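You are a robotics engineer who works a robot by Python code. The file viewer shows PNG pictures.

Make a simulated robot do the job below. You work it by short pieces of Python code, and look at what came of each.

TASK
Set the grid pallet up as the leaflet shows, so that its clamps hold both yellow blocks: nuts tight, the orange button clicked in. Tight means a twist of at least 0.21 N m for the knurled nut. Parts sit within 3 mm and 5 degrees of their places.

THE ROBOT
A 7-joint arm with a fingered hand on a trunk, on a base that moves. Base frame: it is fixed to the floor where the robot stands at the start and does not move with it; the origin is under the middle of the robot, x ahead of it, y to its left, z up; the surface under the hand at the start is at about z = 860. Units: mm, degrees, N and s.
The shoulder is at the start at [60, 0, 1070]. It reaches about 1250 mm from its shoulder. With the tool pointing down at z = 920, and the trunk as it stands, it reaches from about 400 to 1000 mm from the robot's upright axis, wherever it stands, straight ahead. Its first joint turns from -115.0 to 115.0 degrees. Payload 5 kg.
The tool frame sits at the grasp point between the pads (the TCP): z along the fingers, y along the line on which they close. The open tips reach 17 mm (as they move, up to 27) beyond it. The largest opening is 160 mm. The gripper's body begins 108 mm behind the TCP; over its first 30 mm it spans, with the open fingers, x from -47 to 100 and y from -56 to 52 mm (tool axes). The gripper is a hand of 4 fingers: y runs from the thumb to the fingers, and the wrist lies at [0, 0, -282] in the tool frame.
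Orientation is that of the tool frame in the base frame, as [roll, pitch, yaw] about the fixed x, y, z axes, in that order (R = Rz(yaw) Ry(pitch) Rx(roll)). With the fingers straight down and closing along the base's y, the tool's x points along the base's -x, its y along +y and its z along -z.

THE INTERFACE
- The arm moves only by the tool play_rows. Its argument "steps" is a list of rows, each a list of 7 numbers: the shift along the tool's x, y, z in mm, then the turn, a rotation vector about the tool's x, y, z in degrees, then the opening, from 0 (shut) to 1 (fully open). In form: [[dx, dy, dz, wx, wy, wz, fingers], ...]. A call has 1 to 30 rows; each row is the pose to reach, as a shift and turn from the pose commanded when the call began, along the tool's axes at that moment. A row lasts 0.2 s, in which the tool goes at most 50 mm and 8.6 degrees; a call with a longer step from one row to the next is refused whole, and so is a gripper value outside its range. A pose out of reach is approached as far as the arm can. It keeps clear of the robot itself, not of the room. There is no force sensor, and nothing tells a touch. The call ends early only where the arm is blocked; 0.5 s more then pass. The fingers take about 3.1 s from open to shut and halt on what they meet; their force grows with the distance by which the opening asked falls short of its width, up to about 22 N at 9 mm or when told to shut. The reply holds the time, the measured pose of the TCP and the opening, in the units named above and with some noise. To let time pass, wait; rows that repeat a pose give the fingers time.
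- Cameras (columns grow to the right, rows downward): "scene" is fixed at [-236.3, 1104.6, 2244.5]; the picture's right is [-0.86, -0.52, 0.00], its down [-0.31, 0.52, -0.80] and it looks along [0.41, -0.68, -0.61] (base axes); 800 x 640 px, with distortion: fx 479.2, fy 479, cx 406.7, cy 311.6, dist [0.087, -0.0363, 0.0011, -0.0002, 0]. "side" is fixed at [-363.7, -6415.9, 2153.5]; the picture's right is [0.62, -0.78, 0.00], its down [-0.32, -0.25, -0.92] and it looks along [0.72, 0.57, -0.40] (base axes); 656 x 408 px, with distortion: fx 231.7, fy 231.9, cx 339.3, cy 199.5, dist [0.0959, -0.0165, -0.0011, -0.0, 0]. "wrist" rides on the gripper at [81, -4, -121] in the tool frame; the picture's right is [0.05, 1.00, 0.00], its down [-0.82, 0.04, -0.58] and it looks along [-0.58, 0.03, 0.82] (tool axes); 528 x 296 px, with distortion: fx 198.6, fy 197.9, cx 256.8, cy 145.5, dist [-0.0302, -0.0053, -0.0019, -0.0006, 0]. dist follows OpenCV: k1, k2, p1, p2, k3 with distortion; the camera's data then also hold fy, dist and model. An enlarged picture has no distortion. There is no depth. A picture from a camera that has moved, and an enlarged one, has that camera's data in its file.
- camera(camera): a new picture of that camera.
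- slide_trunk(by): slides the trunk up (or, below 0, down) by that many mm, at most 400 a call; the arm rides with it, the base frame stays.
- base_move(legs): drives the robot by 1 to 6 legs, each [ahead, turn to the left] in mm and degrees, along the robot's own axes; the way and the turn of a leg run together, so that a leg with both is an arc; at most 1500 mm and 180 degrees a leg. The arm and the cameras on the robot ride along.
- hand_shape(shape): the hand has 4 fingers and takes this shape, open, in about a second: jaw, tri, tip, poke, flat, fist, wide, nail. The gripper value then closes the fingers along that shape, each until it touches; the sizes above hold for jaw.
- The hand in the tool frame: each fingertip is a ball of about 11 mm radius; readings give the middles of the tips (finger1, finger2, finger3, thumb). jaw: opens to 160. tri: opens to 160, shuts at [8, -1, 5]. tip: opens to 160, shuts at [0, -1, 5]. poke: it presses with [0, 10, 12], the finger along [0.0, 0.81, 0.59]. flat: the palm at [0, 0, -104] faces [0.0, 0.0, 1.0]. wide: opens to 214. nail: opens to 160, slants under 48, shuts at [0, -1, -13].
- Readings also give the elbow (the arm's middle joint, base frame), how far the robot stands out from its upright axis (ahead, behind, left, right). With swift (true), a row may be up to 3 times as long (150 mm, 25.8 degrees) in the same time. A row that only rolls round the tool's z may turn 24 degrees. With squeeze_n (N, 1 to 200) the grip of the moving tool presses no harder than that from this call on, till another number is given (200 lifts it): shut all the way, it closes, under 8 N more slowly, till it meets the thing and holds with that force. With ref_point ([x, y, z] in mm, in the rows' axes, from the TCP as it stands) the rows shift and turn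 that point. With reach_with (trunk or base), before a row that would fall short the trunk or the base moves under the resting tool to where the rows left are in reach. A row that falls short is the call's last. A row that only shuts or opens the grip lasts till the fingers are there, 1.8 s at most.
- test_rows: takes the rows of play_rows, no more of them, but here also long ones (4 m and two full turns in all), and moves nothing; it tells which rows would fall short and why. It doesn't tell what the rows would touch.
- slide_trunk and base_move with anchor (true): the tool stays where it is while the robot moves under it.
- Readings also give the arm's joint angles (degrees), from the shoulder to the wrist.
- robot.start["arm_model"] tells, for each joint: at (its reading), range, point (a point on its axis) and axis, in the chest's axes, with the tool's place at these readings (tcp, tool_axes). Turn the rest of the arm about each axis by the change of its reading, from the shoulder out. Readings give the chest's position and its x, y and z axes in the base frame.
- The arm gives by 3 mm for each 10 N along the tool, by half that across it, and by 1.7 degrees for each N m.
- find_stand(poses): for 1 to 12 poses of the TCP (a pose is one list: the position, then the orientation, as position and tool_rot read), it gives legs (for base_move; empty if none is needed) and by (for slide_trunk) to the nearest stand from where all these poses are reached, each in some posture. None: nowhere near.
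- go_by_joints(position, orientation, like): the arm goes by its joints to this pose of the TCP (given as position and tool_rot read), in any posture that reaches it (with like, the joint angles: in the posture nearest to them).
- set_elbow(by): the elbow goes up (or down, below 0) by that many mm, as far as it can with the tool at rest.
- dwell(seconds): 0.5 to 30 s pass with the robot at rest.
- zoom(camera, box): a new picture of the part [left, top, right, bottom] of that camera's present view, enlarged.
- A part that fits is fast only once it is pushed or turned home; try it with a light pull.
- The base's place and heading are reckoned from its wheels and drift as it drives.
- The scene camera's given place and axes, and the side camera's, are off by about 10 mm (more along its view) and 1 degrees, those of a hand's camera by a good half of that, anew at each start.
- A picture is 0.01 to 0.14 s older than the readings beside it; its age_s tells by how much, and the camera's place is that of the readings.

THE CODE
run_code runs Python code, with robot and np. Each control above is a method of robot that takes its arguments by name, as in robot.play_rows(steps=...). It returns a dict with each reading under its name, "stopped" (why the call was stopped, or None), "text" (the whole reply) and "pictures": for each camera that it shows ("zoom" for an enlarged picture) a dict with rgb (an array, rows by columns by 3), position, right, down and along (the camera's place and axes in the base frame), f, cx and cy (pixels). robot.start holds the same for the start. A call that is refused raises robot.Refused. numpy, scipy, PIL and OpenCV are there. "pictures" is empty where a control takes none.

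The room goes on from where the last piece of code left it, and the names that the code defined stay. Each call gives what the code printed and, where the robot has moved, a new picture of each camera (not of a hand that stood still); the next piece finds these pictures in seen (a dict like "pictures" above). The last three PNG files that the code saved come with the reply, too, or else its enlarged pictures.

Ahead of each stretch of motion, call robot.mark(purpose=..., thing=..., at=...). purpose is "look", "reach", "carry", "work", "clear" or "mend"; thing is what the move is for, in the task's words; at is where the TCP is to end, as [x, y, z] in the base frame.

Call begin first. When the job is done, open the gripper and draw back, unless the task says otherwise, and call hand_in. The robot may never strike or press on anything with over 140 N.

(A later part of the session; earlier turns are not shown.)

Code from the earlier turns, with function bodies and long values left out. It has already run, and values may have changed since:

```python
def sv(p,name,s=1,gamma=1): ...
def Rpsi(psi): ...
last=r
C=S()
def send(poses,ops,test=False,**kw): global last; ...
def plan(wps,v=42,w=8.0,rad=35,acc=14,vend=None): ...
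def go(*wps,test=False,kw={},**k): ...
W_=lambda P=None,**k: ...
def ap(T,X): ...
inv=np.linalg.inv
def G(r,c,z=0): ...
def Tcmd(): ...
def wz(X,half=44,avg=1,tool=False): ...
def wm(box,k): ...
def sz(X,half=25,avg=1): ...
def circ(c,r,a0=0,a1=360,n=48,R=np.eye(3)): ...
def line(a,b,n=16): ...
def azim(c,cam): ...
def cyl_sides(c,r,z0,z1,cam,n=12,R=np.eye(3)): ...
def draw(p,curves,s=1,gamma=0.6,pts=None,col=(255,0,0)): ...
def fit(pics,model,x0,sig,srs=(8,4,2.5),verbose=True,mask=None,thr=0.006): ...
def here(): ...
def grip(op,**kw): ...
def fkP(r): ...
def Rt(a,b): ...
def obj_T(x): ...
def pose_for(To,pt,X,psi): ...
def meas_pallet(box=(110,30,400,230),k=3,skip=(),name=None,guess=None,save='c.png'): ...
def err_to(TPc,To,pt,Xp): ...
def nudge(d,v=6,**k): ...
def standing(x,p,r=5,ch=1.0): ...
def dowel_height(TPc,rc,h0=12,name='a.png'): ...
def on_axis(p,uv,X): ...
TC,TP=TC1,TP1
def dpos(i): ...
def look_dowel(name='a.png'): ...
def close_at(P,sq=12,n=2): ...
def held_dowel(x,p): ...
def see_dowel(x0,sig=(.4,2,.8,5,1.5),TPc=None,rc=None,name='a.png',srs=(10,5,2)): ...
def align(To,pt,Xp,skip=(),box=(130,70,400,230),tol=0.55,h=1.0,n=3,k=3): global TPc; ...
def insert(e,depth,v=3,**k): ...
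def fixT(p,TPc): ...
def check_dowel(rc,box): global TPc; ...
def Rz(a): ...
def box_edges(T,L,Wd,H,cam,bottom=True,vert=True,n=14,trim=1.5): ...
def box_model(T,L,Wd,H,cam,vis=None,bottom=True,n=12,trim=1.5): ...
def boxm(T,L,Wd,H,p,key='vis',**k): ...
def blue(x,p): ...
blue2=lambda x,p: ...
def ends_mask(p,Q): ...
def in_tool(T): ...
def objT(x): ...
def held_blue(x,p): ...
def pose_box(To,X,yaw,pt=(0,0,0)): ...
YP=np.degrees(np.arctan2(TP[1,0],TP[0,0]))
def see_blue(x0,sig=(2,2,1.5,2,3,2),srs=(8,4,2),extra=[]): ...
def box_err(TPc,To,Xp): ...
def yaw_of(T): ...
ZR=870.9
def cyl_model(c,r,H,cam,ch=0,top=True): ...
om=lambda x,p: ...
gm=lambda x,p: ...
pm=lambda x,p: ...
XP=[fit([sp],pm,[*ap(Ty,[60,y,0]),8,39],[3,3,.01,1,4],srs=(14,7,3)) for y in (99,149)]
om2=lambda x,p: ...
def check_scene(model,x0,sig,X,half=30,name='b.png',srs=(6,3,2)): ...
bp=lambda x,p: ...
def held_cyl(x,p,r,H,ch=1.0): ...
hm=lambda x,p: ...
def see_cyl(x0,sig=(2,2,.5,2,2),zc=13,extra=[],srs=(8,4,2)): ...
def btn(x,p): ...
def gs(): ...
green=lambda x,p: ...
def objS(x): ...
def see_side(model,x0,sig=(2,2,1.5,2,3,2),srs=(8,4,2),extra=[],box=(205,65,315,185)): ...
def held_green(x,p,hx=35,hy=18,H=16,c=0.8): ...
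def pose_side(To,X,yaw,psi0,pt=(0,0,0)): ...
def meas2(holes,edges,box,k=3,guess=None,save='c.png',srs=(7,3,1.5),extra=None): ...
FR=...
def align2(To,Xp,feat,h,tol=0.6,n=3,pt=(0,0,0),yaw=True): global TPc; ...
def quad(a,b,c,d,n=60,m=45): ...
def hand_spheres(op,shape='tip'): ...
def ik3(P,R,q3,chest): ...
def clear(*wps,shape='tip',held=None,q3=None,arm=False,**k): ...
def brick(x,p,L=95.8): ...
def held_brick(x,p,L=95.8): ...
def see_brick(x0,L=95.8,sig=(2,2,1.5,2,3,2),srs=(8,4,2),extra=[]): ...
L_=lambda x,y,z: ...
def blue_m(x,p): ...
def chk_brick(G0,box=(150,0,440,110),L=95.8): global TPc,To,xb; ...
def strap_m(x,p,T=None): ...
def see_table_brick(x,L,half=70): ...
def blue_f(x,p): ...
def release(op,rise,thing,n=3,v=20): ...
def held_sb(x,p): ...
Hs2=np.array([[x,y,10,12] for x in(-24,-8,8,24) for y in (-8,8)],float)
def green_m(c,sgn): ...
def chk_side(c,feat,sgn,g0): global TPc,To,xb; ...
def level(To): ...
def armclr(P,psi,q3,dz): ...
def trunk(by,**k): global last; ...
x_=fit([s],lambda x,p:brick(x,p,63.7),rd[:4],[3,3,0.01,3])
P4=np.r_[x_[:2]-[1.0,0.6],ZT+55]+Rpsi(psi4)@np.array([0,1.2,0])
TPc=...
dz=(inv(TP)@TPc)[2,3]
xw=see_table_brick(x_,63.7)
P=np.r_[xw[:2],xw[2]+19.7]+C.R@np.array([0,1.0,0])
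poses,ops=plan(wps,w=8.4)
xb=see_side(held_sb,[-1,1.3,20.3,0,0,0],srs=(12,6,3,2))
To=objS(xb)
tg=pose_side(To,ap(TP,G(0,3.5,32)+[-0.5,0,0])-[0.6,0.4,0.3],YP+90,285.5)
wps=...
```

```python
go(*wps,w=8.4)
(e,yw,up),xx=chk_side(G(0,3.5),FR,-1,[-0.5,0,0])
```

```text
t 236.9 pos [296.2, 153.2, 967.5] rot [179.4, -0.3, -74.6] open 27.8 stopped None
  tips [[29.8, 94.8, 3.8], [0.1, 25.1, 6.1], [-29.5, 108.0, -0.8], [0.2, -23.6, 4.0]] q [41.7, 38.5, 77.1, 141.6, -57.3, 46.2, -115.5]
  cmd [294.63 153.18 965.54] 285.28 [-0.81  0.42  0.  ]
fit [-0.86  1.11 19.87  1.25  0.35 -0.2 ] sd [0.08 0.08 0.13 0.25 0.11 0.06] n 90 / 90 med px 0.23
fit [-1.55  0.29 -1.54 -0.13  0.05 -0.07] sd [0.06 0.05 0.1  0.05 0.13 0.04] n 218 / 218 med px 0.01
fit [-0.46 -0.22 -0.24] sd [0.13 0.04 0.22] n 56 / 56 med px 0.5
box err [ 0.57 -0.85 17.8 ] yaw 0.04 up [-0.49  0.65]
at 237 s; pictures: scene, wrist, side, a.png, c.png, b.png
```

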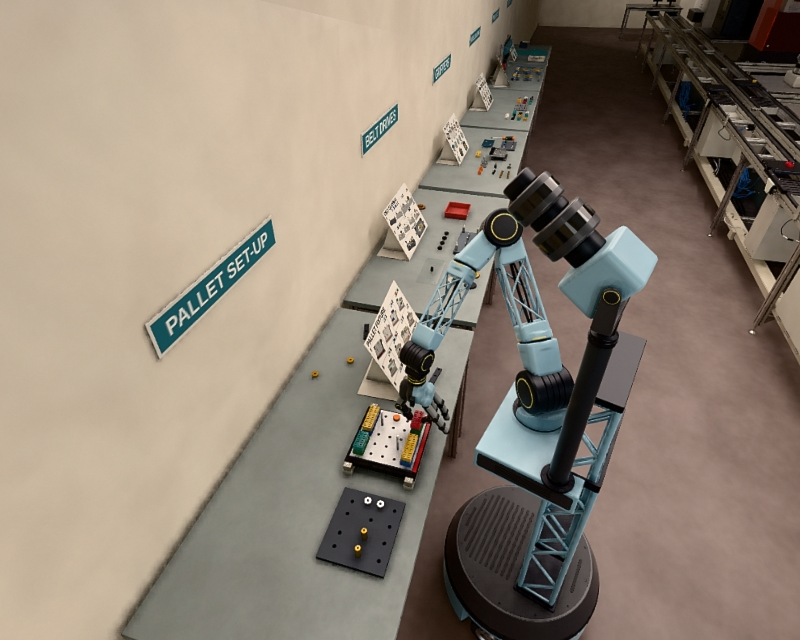

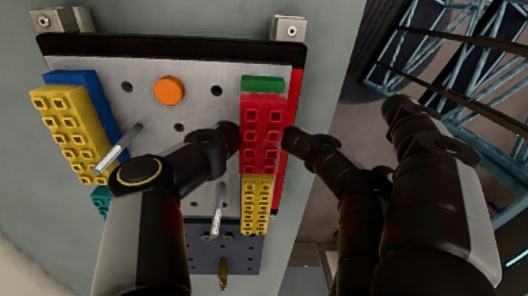

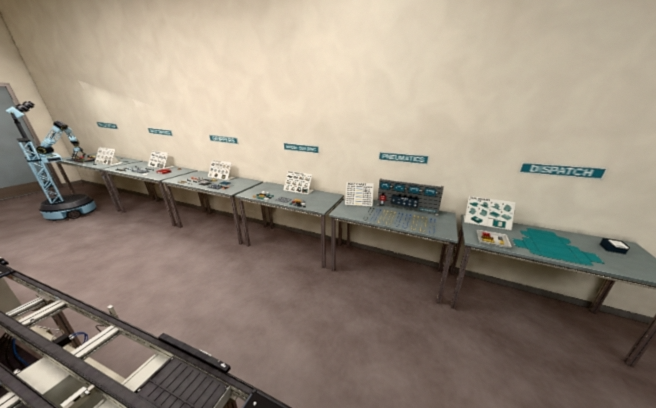

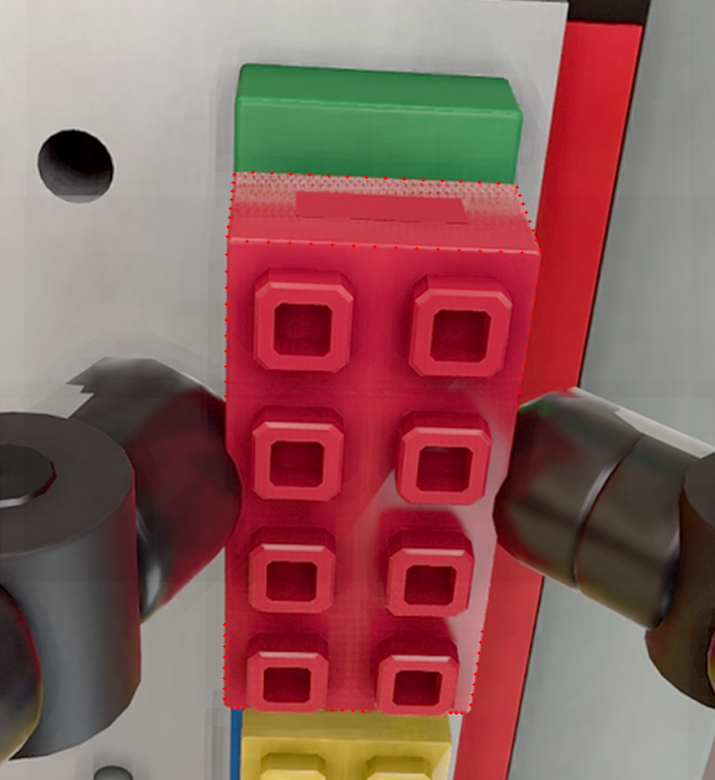

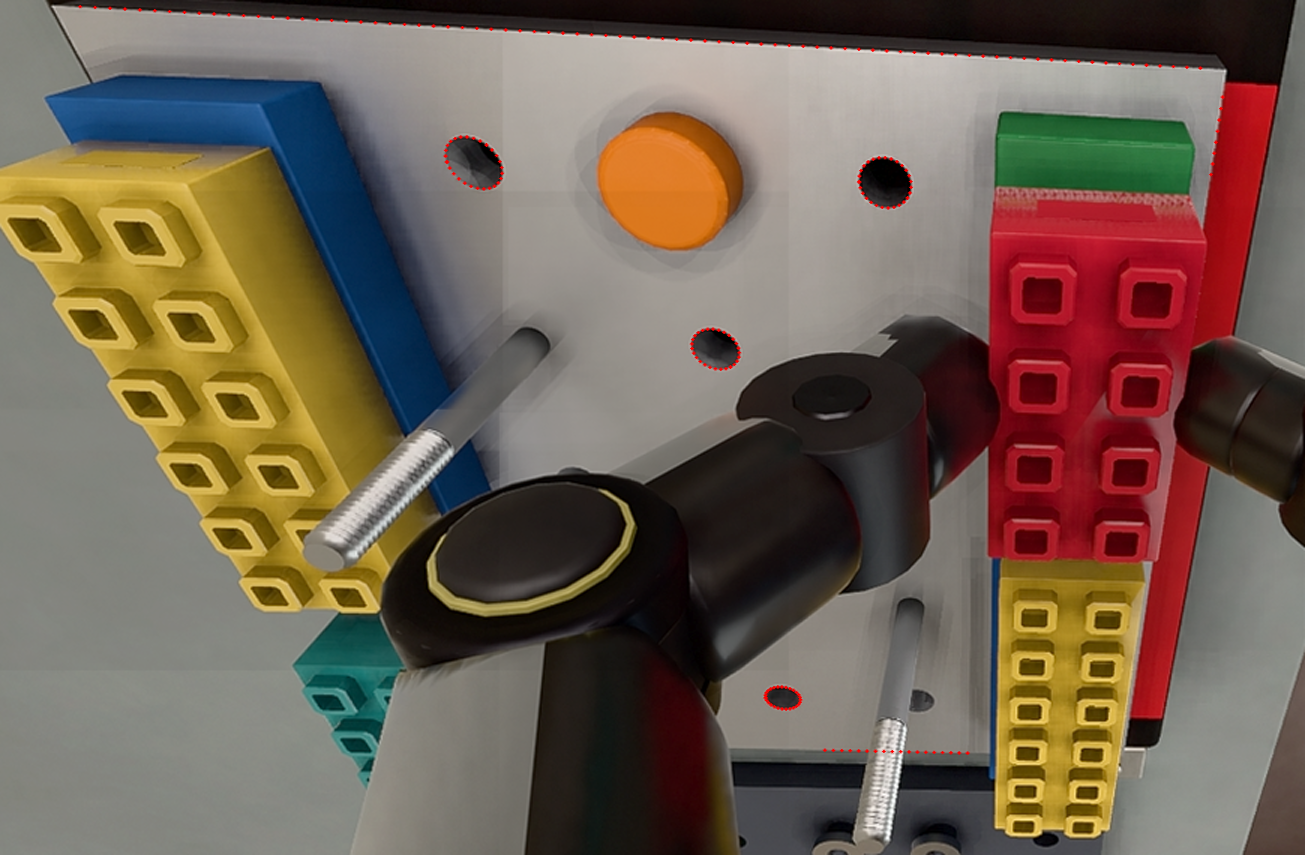

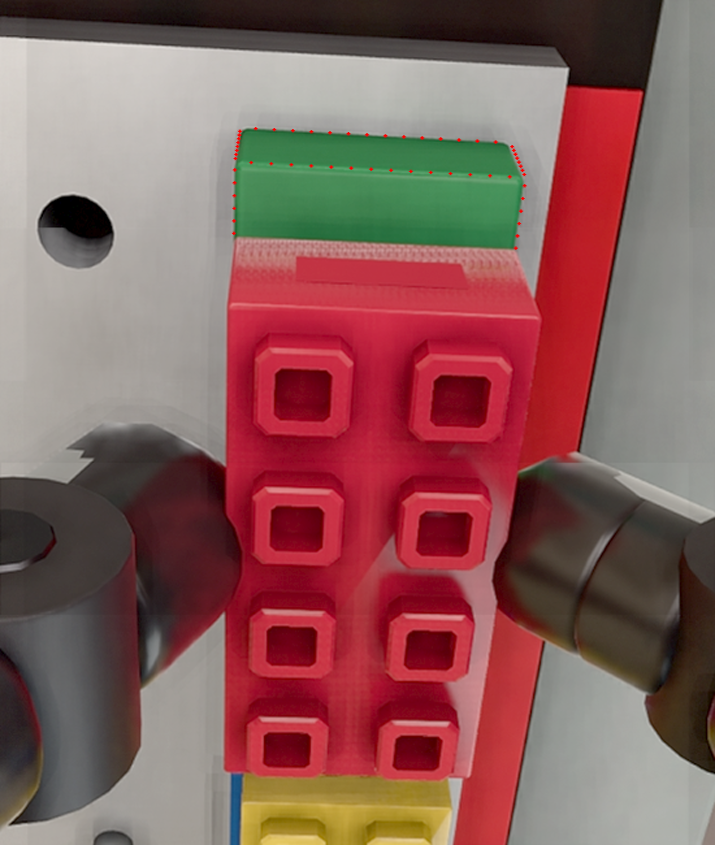

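```python
d=np.array([-0.75,0.55,0])
go(W_(C.P+TP[:3,:3]@(d+[0,0,8-e[2]]),psi=C.psi-0.2,tilt=level(To)*[1,0.5,0],v=8,rad=2),W_(C.P+TP[:3,:3]@(d+[0,0,-0.8-e[2]]),v=3))
(e,yw,up),xx=chk_side(G(0,3.5),FR,-1,xx)
```

```text
t 238.3 pos [295.3, 153.3, 948.2] rot [178.7, 0.0, -74.7] open 27.8 stopped None
  tips [[29.8, 94.8, 3.8], [0.1, 25.1, 6.1], [-29.5, 108.0, -0.8], [0.2, -23.6, 4.0]] q [39.0, 39.8, 73.5, 141.7, -59.8, 44.8, -113.7]
  cmd [293.76 153.51 946.94] 285.08 [-1.25 -0.17  0.  ]
fit [-0.81  1.07 19.62  1.09  0.25 -0.23] sd [0.08 0.08 0.13 0.24 0.12 0.08] n 90 / 90 med px 0.2
fit [-1.05 -0.42 -1.84  0.13  0.02 -0.25] sd [0.06 0.04 0.08 0.05 0.11 0.03] n 215 / 218 med px 0.02
fit [-0.47 -0.22 -0.35] sd [0.12 0.04 0.21] n 56 / 56 med px 0.48
box err [-0.58  0.44  0.09] yaw 0.05 up [0.15 0.2 ]
at 238 s; pictures: scene, wrist, side, a.png, c.png, b.png
```

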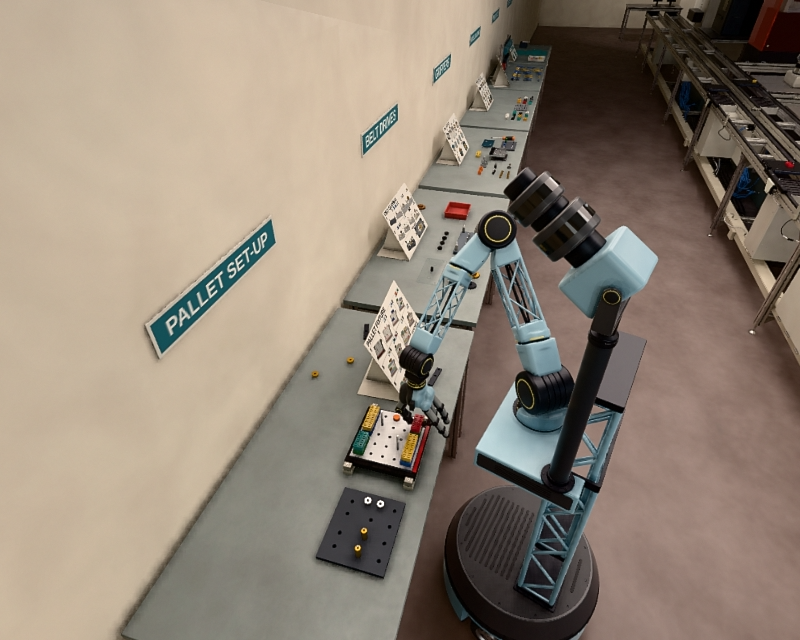

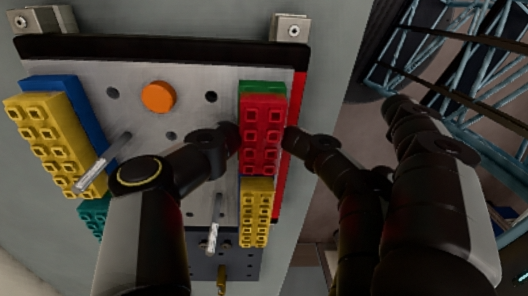

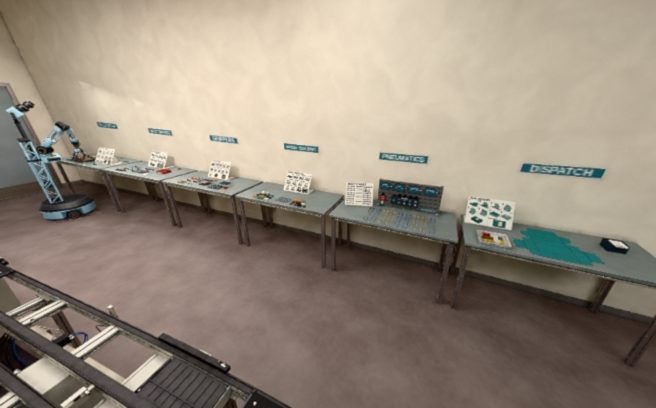

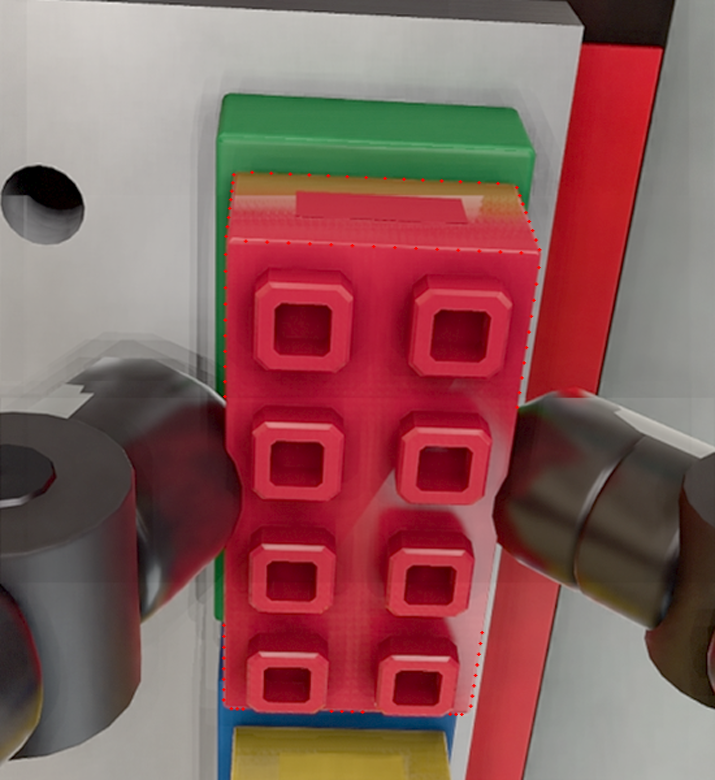

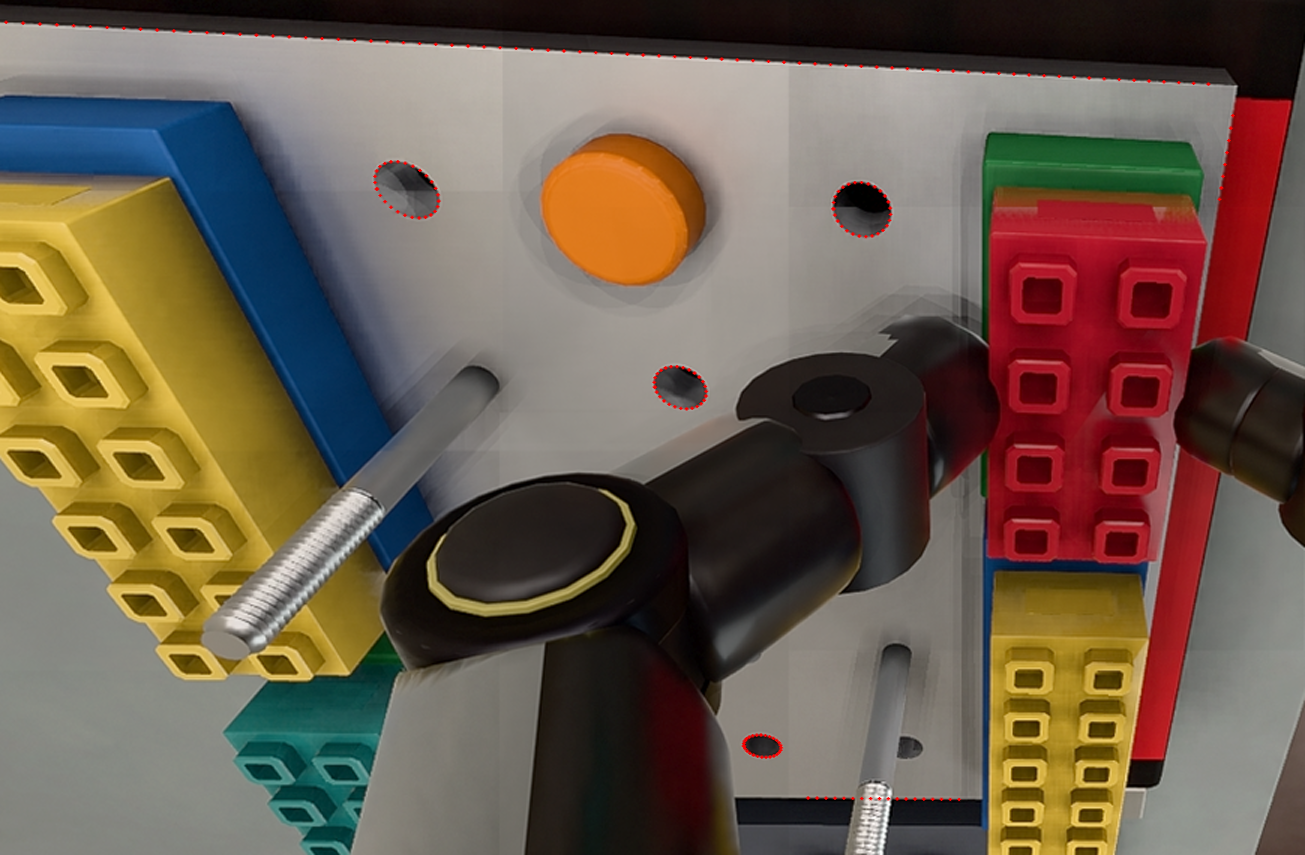

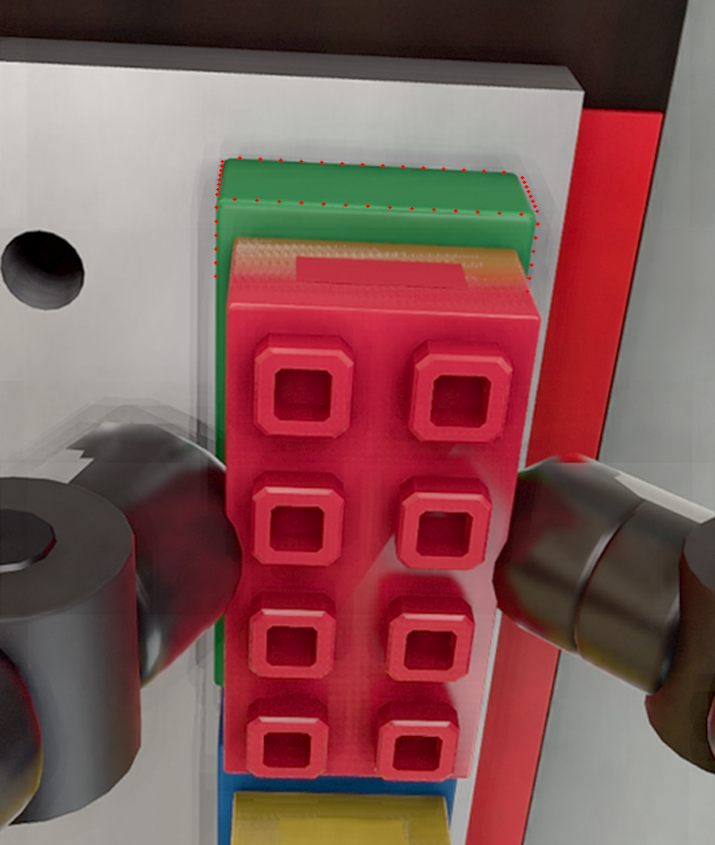

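```python
s=sz(np.array([237,564,890.]),22,3)
def post_m(x,p):
    cam=p['T'][:3,3];c=np.array(x[:3]);a=azim(c,cam)
    return [circ(c,8,a-70,a+70,24)]+cyl_sides(c,8,1,38,cam,10)+[circ(c+[0,0,39.6],8,a+100,a+140,8),circ(c+[0,0,39.6],8,a+220,a+260,8)]
xp=[fit([s],post_m,X[:3],[2,2,0.05],srs=(8,4,2)) for X in XP]
sv(draw(s,post_m(xp[0],s)+post_m(xp[1],s),1.3),'a.png')
psiA=245
PA=np.r_[xp[0][:2]-[1.2,0.4],ZR+76]+Rpsi(psiA)@np.array([0,0.8,0])
P0=C.P.copy();C.P=P0+[0,0,45];op0=C.op;C.op=0.3
wps=[W_(L_(-85,-40,112),psi=281,tilt=[0,0,0],op=0.19,rad=30),W_(L_(-60,200,108),psi=255,rad=70),W_(PA+[0,0,22],psi=psiA,rad=20),W_(PA,v=24)]
clear(*wps,w=8.4);C.P=P0;C.op=op0
print(ap(inv(TP),PA))
```

```text
fit [243.81 539.93 870.9 ] sd [0.06 0.06 0.05] n 60 / 60 med px 0.61
fit [230.5  588.13 870.9 ] sd [0.06 0.06 0.05] n 60 / 60 med px 0.63
14 rows {'leaflet': (160, 0, [0.0, -58.0, -57.0]), 'stud11': (21, 4, [0.0, -28.0, 4.0]), 'stud33': (66, 0, [0.0, -47.0, -36.0]), 'wall': (448, 13)} fingers at end 30
[-27.02 325.6   33.69]
at 238 s; pictures: a.png
```

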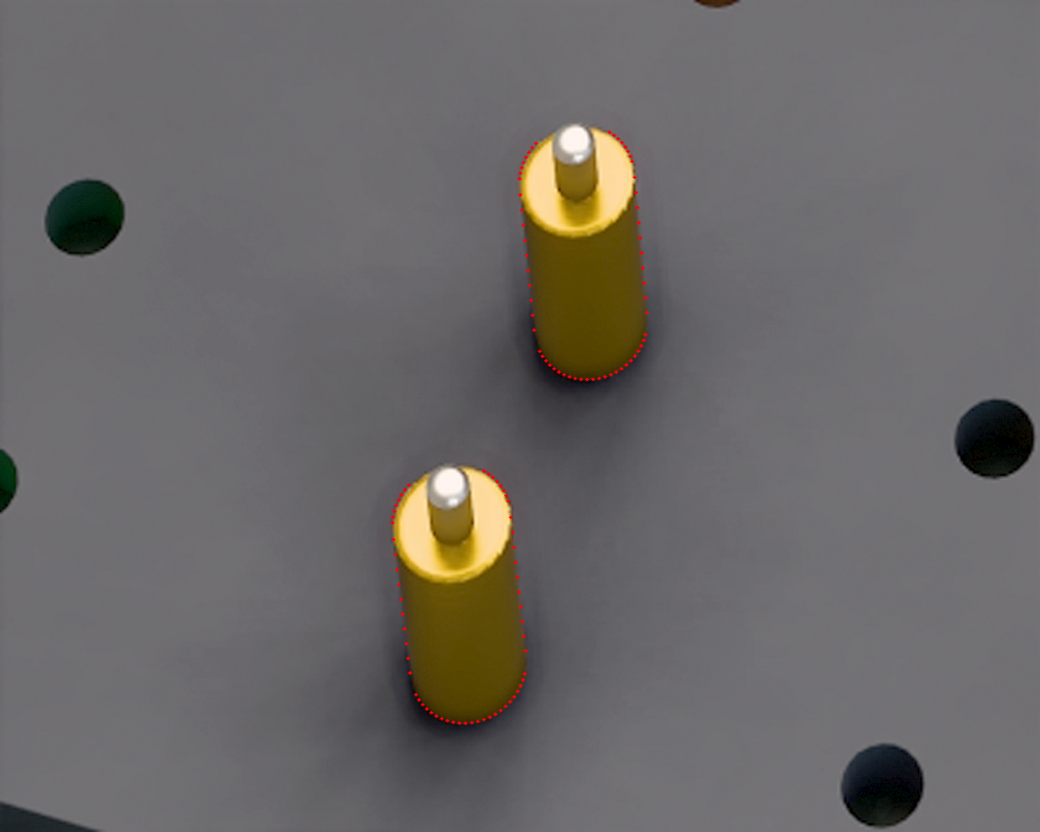

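```python
release(0.3,48,'red block')
robot.mark(purpose='reach',thing='first brass post',at=PA.tolist())
go(*wps,w=8.4)
def post_full(c,R,cam,stem=False):
    c=np.array(c,float);d=R.T@(cam-c);a=np.degrees(np.arctan2(d[1],d[0]));dist=np.hypot(d[0],d[1]);b=np.degrees(np.arccos(8/dist))
    cs=[circ([0,0,0],8,a-b+12,a+b-12,24),circ([0,0,39.7],7.9,a-b+12,a+b-12,20)]
    for sgn in (1,-1):
        u=8*np.array([np.cos(np.radians(a+sgn*b)),np.sin(np.radians(a+sgn*b)),0]);cs.append(line(u+[0,0,1],u+[0,0,38],14))
        cs.append(circ([0,0,39.6],8,a+sgn*100,a+sgn*135,6))
    return [c+q@R.T for q in cs]
def see_tray_post(X):
    p=wz(np.r_[X[:2],ZR+22],44,2)
    x=fit([p],lambda x,p:post_full(x,np.eye(3),p['T'][:3,3]),[X[0]-1,X[1]-0.4,ZR-1],[3,3,1.0],srs=(14,7,3,2))
    sv(draw(p,post_full(x,np.eye(3),p['T'][:3,3]),2),'a.png');print('in tool',ap(inv(Tcmd()),x));return x
xw=see_tray_post(xp[0])
sv(sz(ap(TP,G(2,2,10)),45,2),'b.png',1.3,0.8)
```

```text
t 241.2 pos [295.7, 153.4, 996.1] rot [178.7, 0.0, -74.7] open 48.2 stopped None
  tips [[29.6, 124.9, -15.0], [0.1, 33.7, 6.1], [-30.2, 122.8, -13.6], [0.8, -37.0, 4.1]] q [45.9, 37.3, 82.7, 140.5, -51.9, 49.2, -119.6]
  cmd [293.76 153.51 994.94] 285.08 [-1.25 -0.17  0.  ]
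t 244.3 pos [243.8, 540.8, 947.6] rot [-179.9, -0.2, -114.9] open 29.8 stopped None
  tips [[29.6, 124.9, -15.0], [0.0, 24.7, 5.9], [-29.7, 125.2, -14.9], [0.2, -28.1, 5.2]] q [-18.3, 48.4, 58.1, 110.1, -52.3, 53.3, -52.1]
  cmd [241.88 539.87 946.9 ] 245.0 [0. 0. 0.]
fit [244.39 540.29 869.05] sd [0.08 0.17 0.4 ] n 84 / 84 med px 0.49
in tool [-1.45 -2.1  77.85]
at 244 s; pictures: scene, wrist, side, a.png, b.png
```

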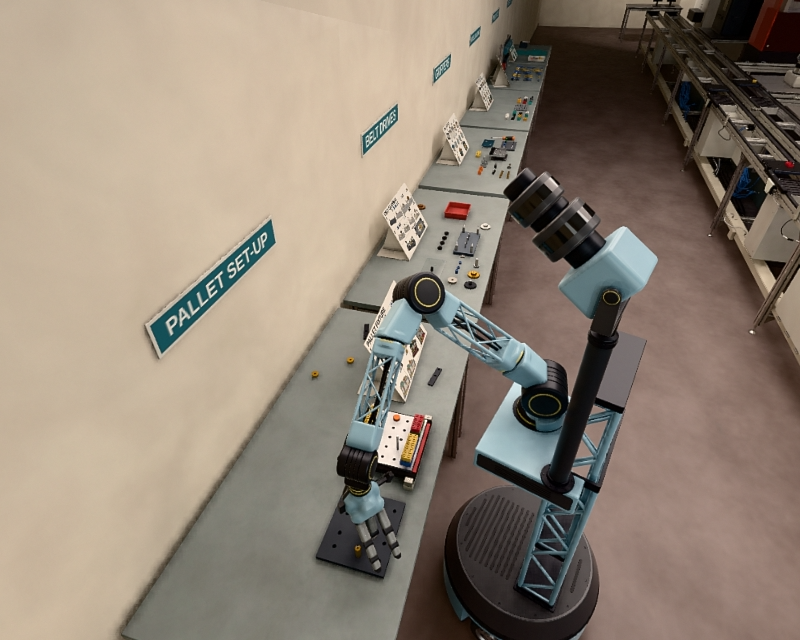

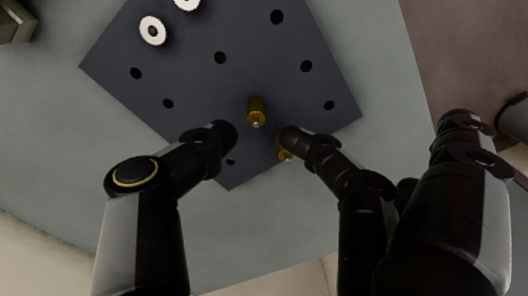

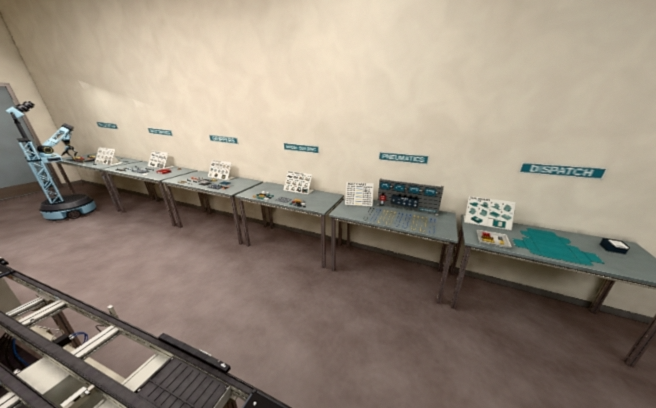

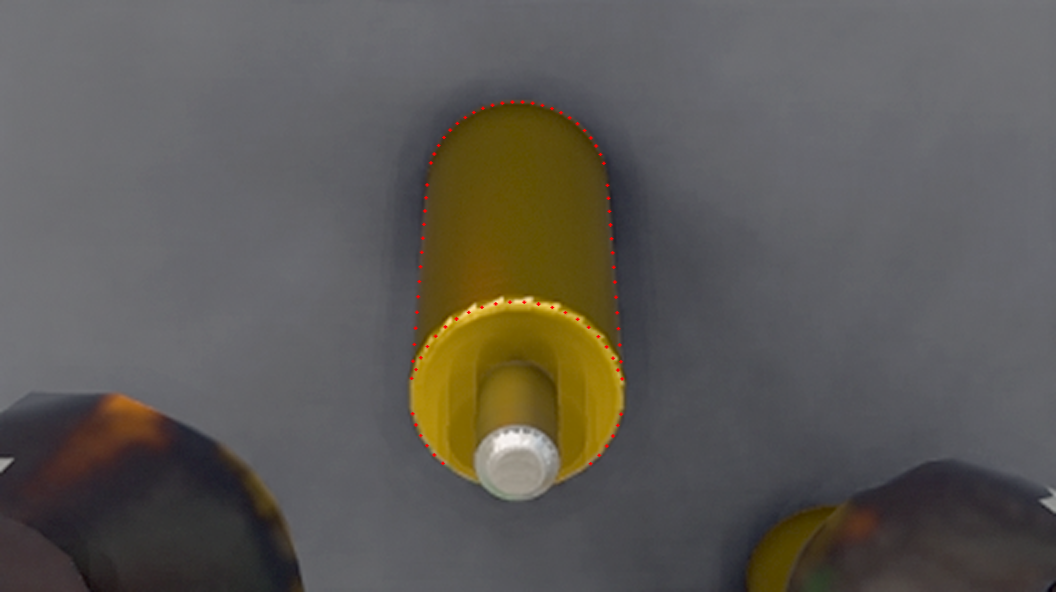

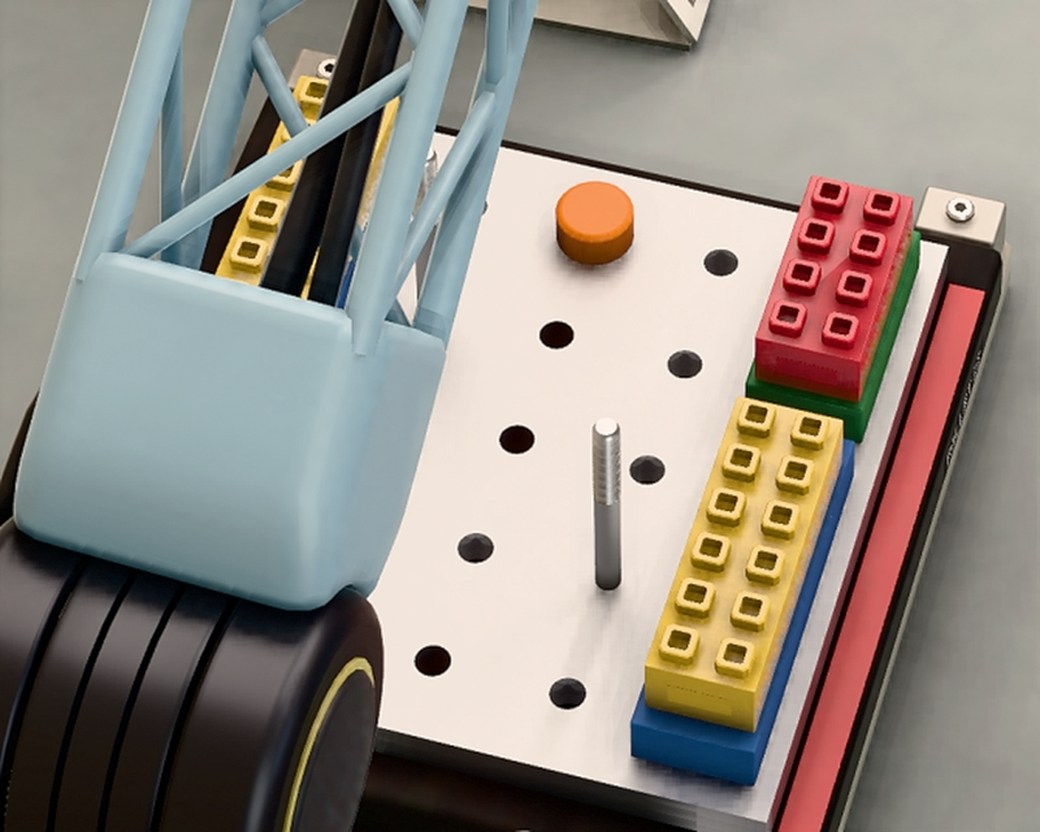

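```python
def pick_post(xw,thing,goal,N=14):
    t=ap(inv(Tcmd()),xw);zb=ZR-0.8
    t[0]+=(zb-xw[2])*0.42
    P=C.P+C.R@[t[0],t[1]+1.0,0];P[2]=zb+36
    robot.mark(purpose='reach',thing=thing,at=P.tolist())
    go(W_(np.r_[P[:2],C.P[2]-10],v=12,rad=5),W_(P,v=16))
    send([here()]*2,[0,0],squeeze_n=N)
    robot.mark(purpose='carry',thing=thing,at=goal.tolist())
    go(W_(C.P+[0,0,12],v=6,rad=1),W_(C.P+[0,0,30],v=14))
def held_post(x,p):
    T=obj_T(x);return post_full(T[:3,3],T[:3,:3],p['T'][:3,3])
def see_post(x0,srs=(8,4,2),extra=[]):
    wa=wz([0,0,18],44,2,tool=True);wt=dict(wa,T=TC)
    x=fit([wt],held_post,x0,(2,2,.7,2,2),srs=srs);sv(draw(wa,[ap(Tcmd(),c) for c in held_post(x,wt)]+extra,2),'a.png');return x
pick_post(xw,'first brass post',ap(TP,G(2,1,36)))
xb=see_post([0,-1,36,0,0],srs=(14,7,3,2))
```

```text
t 245.4 pos [244.2, 540.9, 905.9] rot [-180.0, -0.1, -114.9] open 29.8 stopped None
  tips [[29.6, 124.9, -15.0], [0.0, 24.7, 5.9], [-29.7, 125.2, -14.9], [0.2, -28.1, 5.2]] q [-20.3, 50.9, 54.6, 110.3, -55.3, 50.2, -50.4]
  cmd [243.3  540.32 906.1 ] 245.0 [0. 0. 0.]
t 247.3 pos [244.2, 540.7, 906.2] rot [-179.9, -0.1, -114.9] open 12.6 stopped None
  tips [[29.2, 106.2, -0.7], [-0.4, 16.4, 6.0], [-30.4, 105.9, -1.5], [-0.6, -16.9, 4.2]] q [-20.2, 50.9, 54.6, 110.3, -55.3, 50.2, -50.4]
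  cmd [243.3  540.32 906.1 ] 245.0 [0. 0. 0.]
t 248.6 pos [243.3, 540.8, 937.8] rot [-179.9, -0.1, -114.9] open 12.5 stopped None
  tips [[30.8, 95.8, 5.7], [-0.4, 16.4, 6.0], [-29.5, 94.4, 4.8], [-0.6, -16.9, 4.2]] q [-18.6, 49.2, 57.4, 110.1, -53.3, 52.6, -51.6]
  cmd [243.3  540.32 936.1 ] 245.0 [0. 0. 0.]
fit [-0.7  -0.58 36.32  1.83 -1.05] sd [0.16 0.04 0.34 0.09 0.14] n 84 / 84 med px 0.28
at 249 s; pictures: scene, wrist, side, a.png
```

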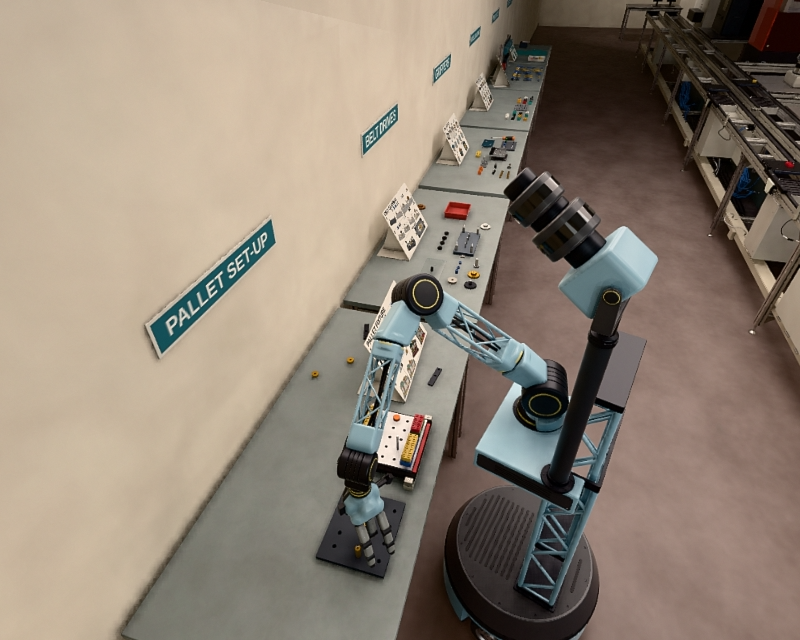

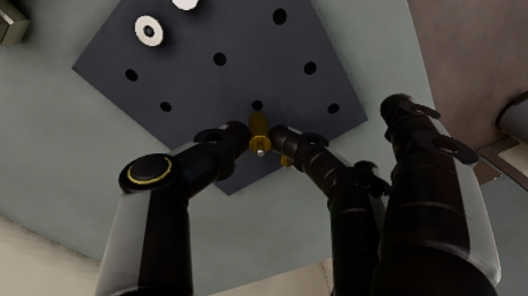

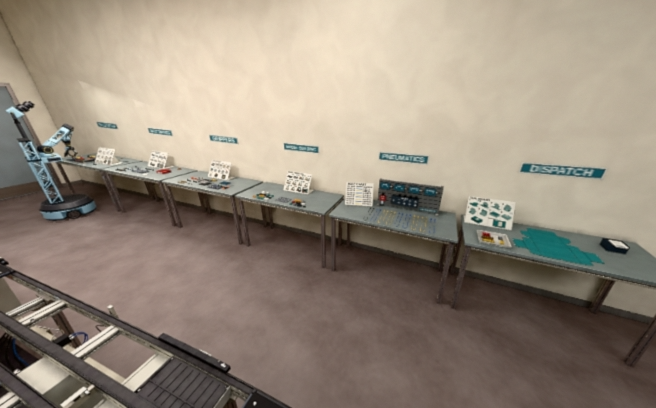

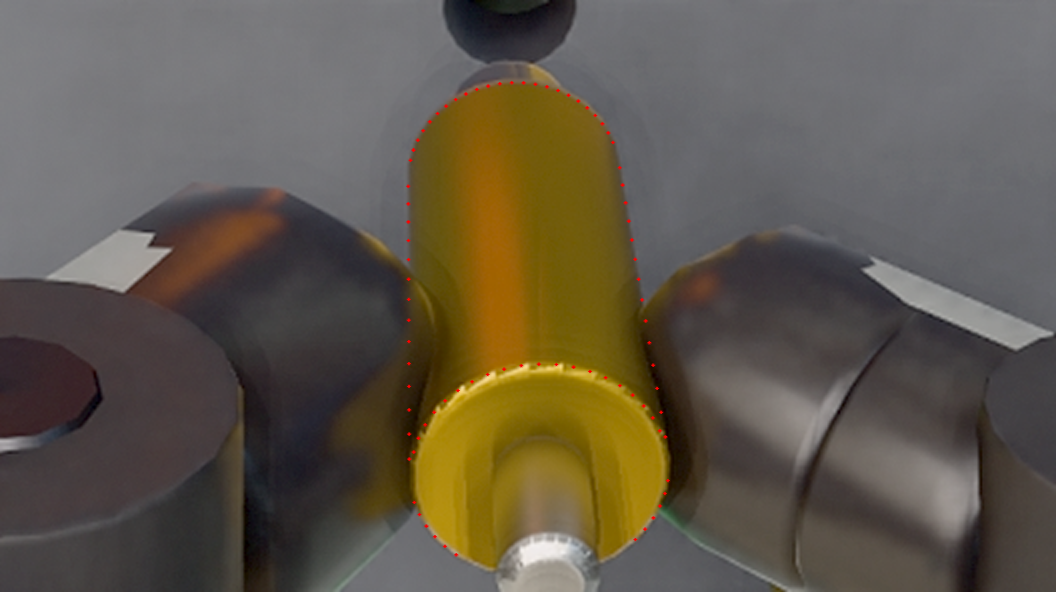

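```python
To=obj_T(xb);PT=(0,0,-10.5)
OFF=np.array([0.9,0.4,0.9])
tg=pose_for(To,PT,ap(TP,G(2,1,7))-OFF,195.5);print(tg)
wps=[W_(L_(-15,240,68),psi=222,rad=50),W_(L_(0,100,70),psi=195.5,tilt=tg['tilt'],rad=30),W_(tg['P'],v=22)]
Hp=np.array([[0,0,z,8] for z in (-6,5,15,25,38)],float)
clear(*wps,held=(13,Hp),w=8.4)
go(*wps,w=8.4)
xb=see_post(xb);To=obj_T(xb)
sv(wm([130,20,400,250],3),'b.png',1.3,0.8)
```

```text
{'P': array([343.55, 270.95, 966.14]), 'psi': 195.5, 'tilt': array([-1.83,  1.05,  0.  ])}
12 rows {'leaflet': (181, 11, [0.0, -53.0, -57.0]), 'stud11': (20, 9, [0.0, -25.0, -12.0]), 'stud33': (35, 11, [0.0, -48.0, -50.0]), 'wall': (409, 9)} fingers at end 0
t 251.5 pos [343.9, 272.5, 968.0] rot [178.4, -1.0, -164.4] open 12.6 stopped None
  tips [[30.8, 95.8, 5.7], [-0.4, 16.4, 6.0], [-29.5, 94.4, 4.8], [-0.6, -16.9, 4.2]] q [14.0, 31.7, 55.5, 128.6, -39.5, 39.5, -35.9]
  cmd [343.55 270.95 966.14] 195.5 [-1.83  1.05  0.  ]
fit [-0.98 -0.66 36.7   2.04 -0.89] sd [0.17 0.05 0.35 0.1  0.15] n 84 / 84 med px 0.42
at 251 s; pictures: scene, wrist, side, a.png, b.png
```

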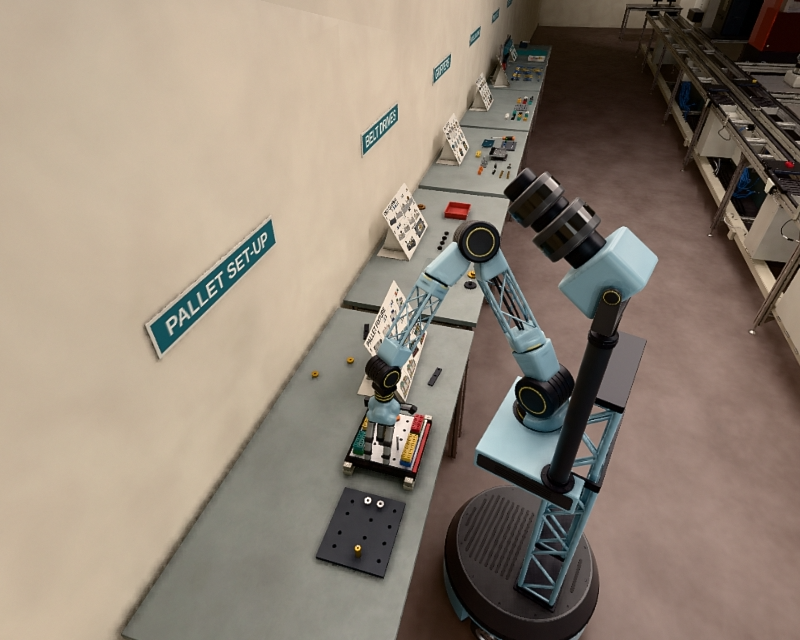

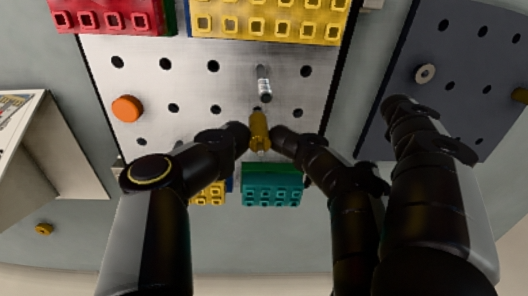

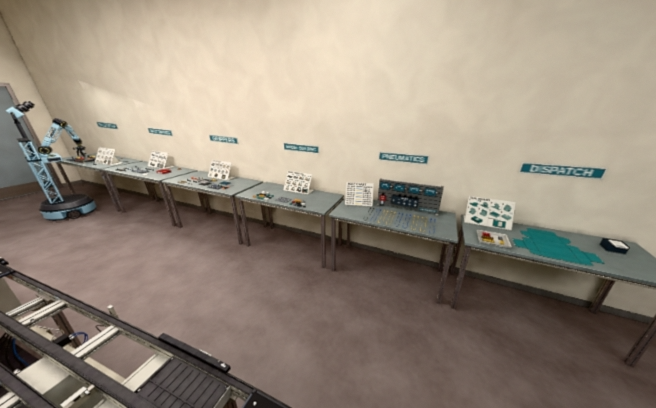

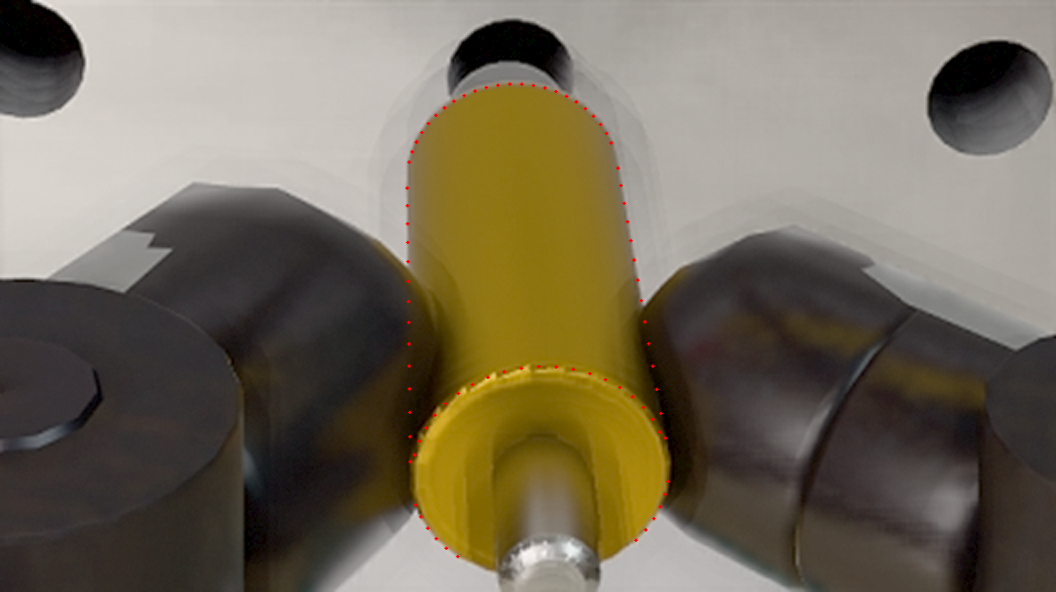

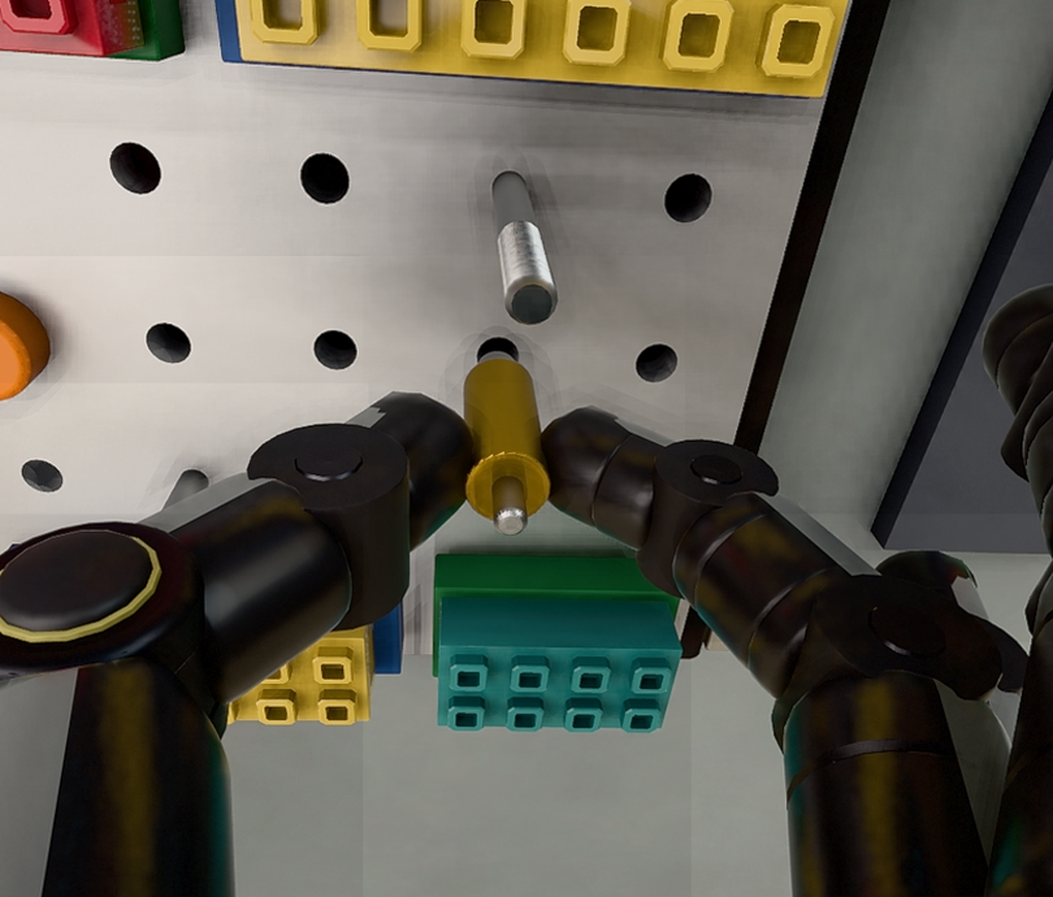

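```python
MA=dict(holes=[(1,0),(1,2),(1,3),(2,0),(2,2),(2,3),(3,4)],edges=[],box=(120,40,330,160))
TPc=meas2(**MA)
e=err_to(TPc,To,PT,G(2,1,0));print(e,(inv(TPc)@Tcmd()@To)[:3,2]*57.3)
nudge([-e[0],-e[1],2.0-e[2]],v=4)
TPc=meas2(**MA,save=None)
xb=see_post(xb,extra=[circ(ap(TPc,G(2,1)),5.15,n=30)]);To=obj_T(xb)
e=err_to(TPc,To,PT,G(2,1,0));print(e,(inv(TPc)@Tcmd()@To)[:3,2]*57.3)
```

```text
fit [-0.92  0.31 -2.16  0.12  0.16 -0.12] sd [0.04 0.04 0.1  0.1  0.14 0.04] n 196 / 196 med px 0.01
[ 0.09 -0.54  7.79] [ 0.01  0.34 57.3 ]
t 252.1 pos [344.2, 270.2, 963.1] rot [178.5, -1.1, -164.4] open 12.6 stopped None
  tips [[30.8, 95.8, 5.7], [-0.4, 16.4, 6.0], [-29.5, 94.4, 4.8], [-0.6, -16.9, 4.2]] q [13.2, 32.2, 54.6, 128.8, -40.2, 38.9, -35.2]
  cmd [343.32 271.45 960.35] 195.5 [-1.83  1.05  0.  ]
fit [-0.6   1.15 -1.58  0.2   0.09 -0.06] sd [0.04 0.04 0.09 0.1  0.13 0.04] n 196 / 196 med px 0.01
fit [-1.09 -0.66 36.85  1.97 -0.79] sd [0.19 0.05 0.4  0.11 0.16] n 84 / 84 med px 0.38
[-0.17 -0.82  1.22] [ 0.18  0.35 57.3 ]
at 252 s; pictures: scene, wrist, side, c.png, a.png
```

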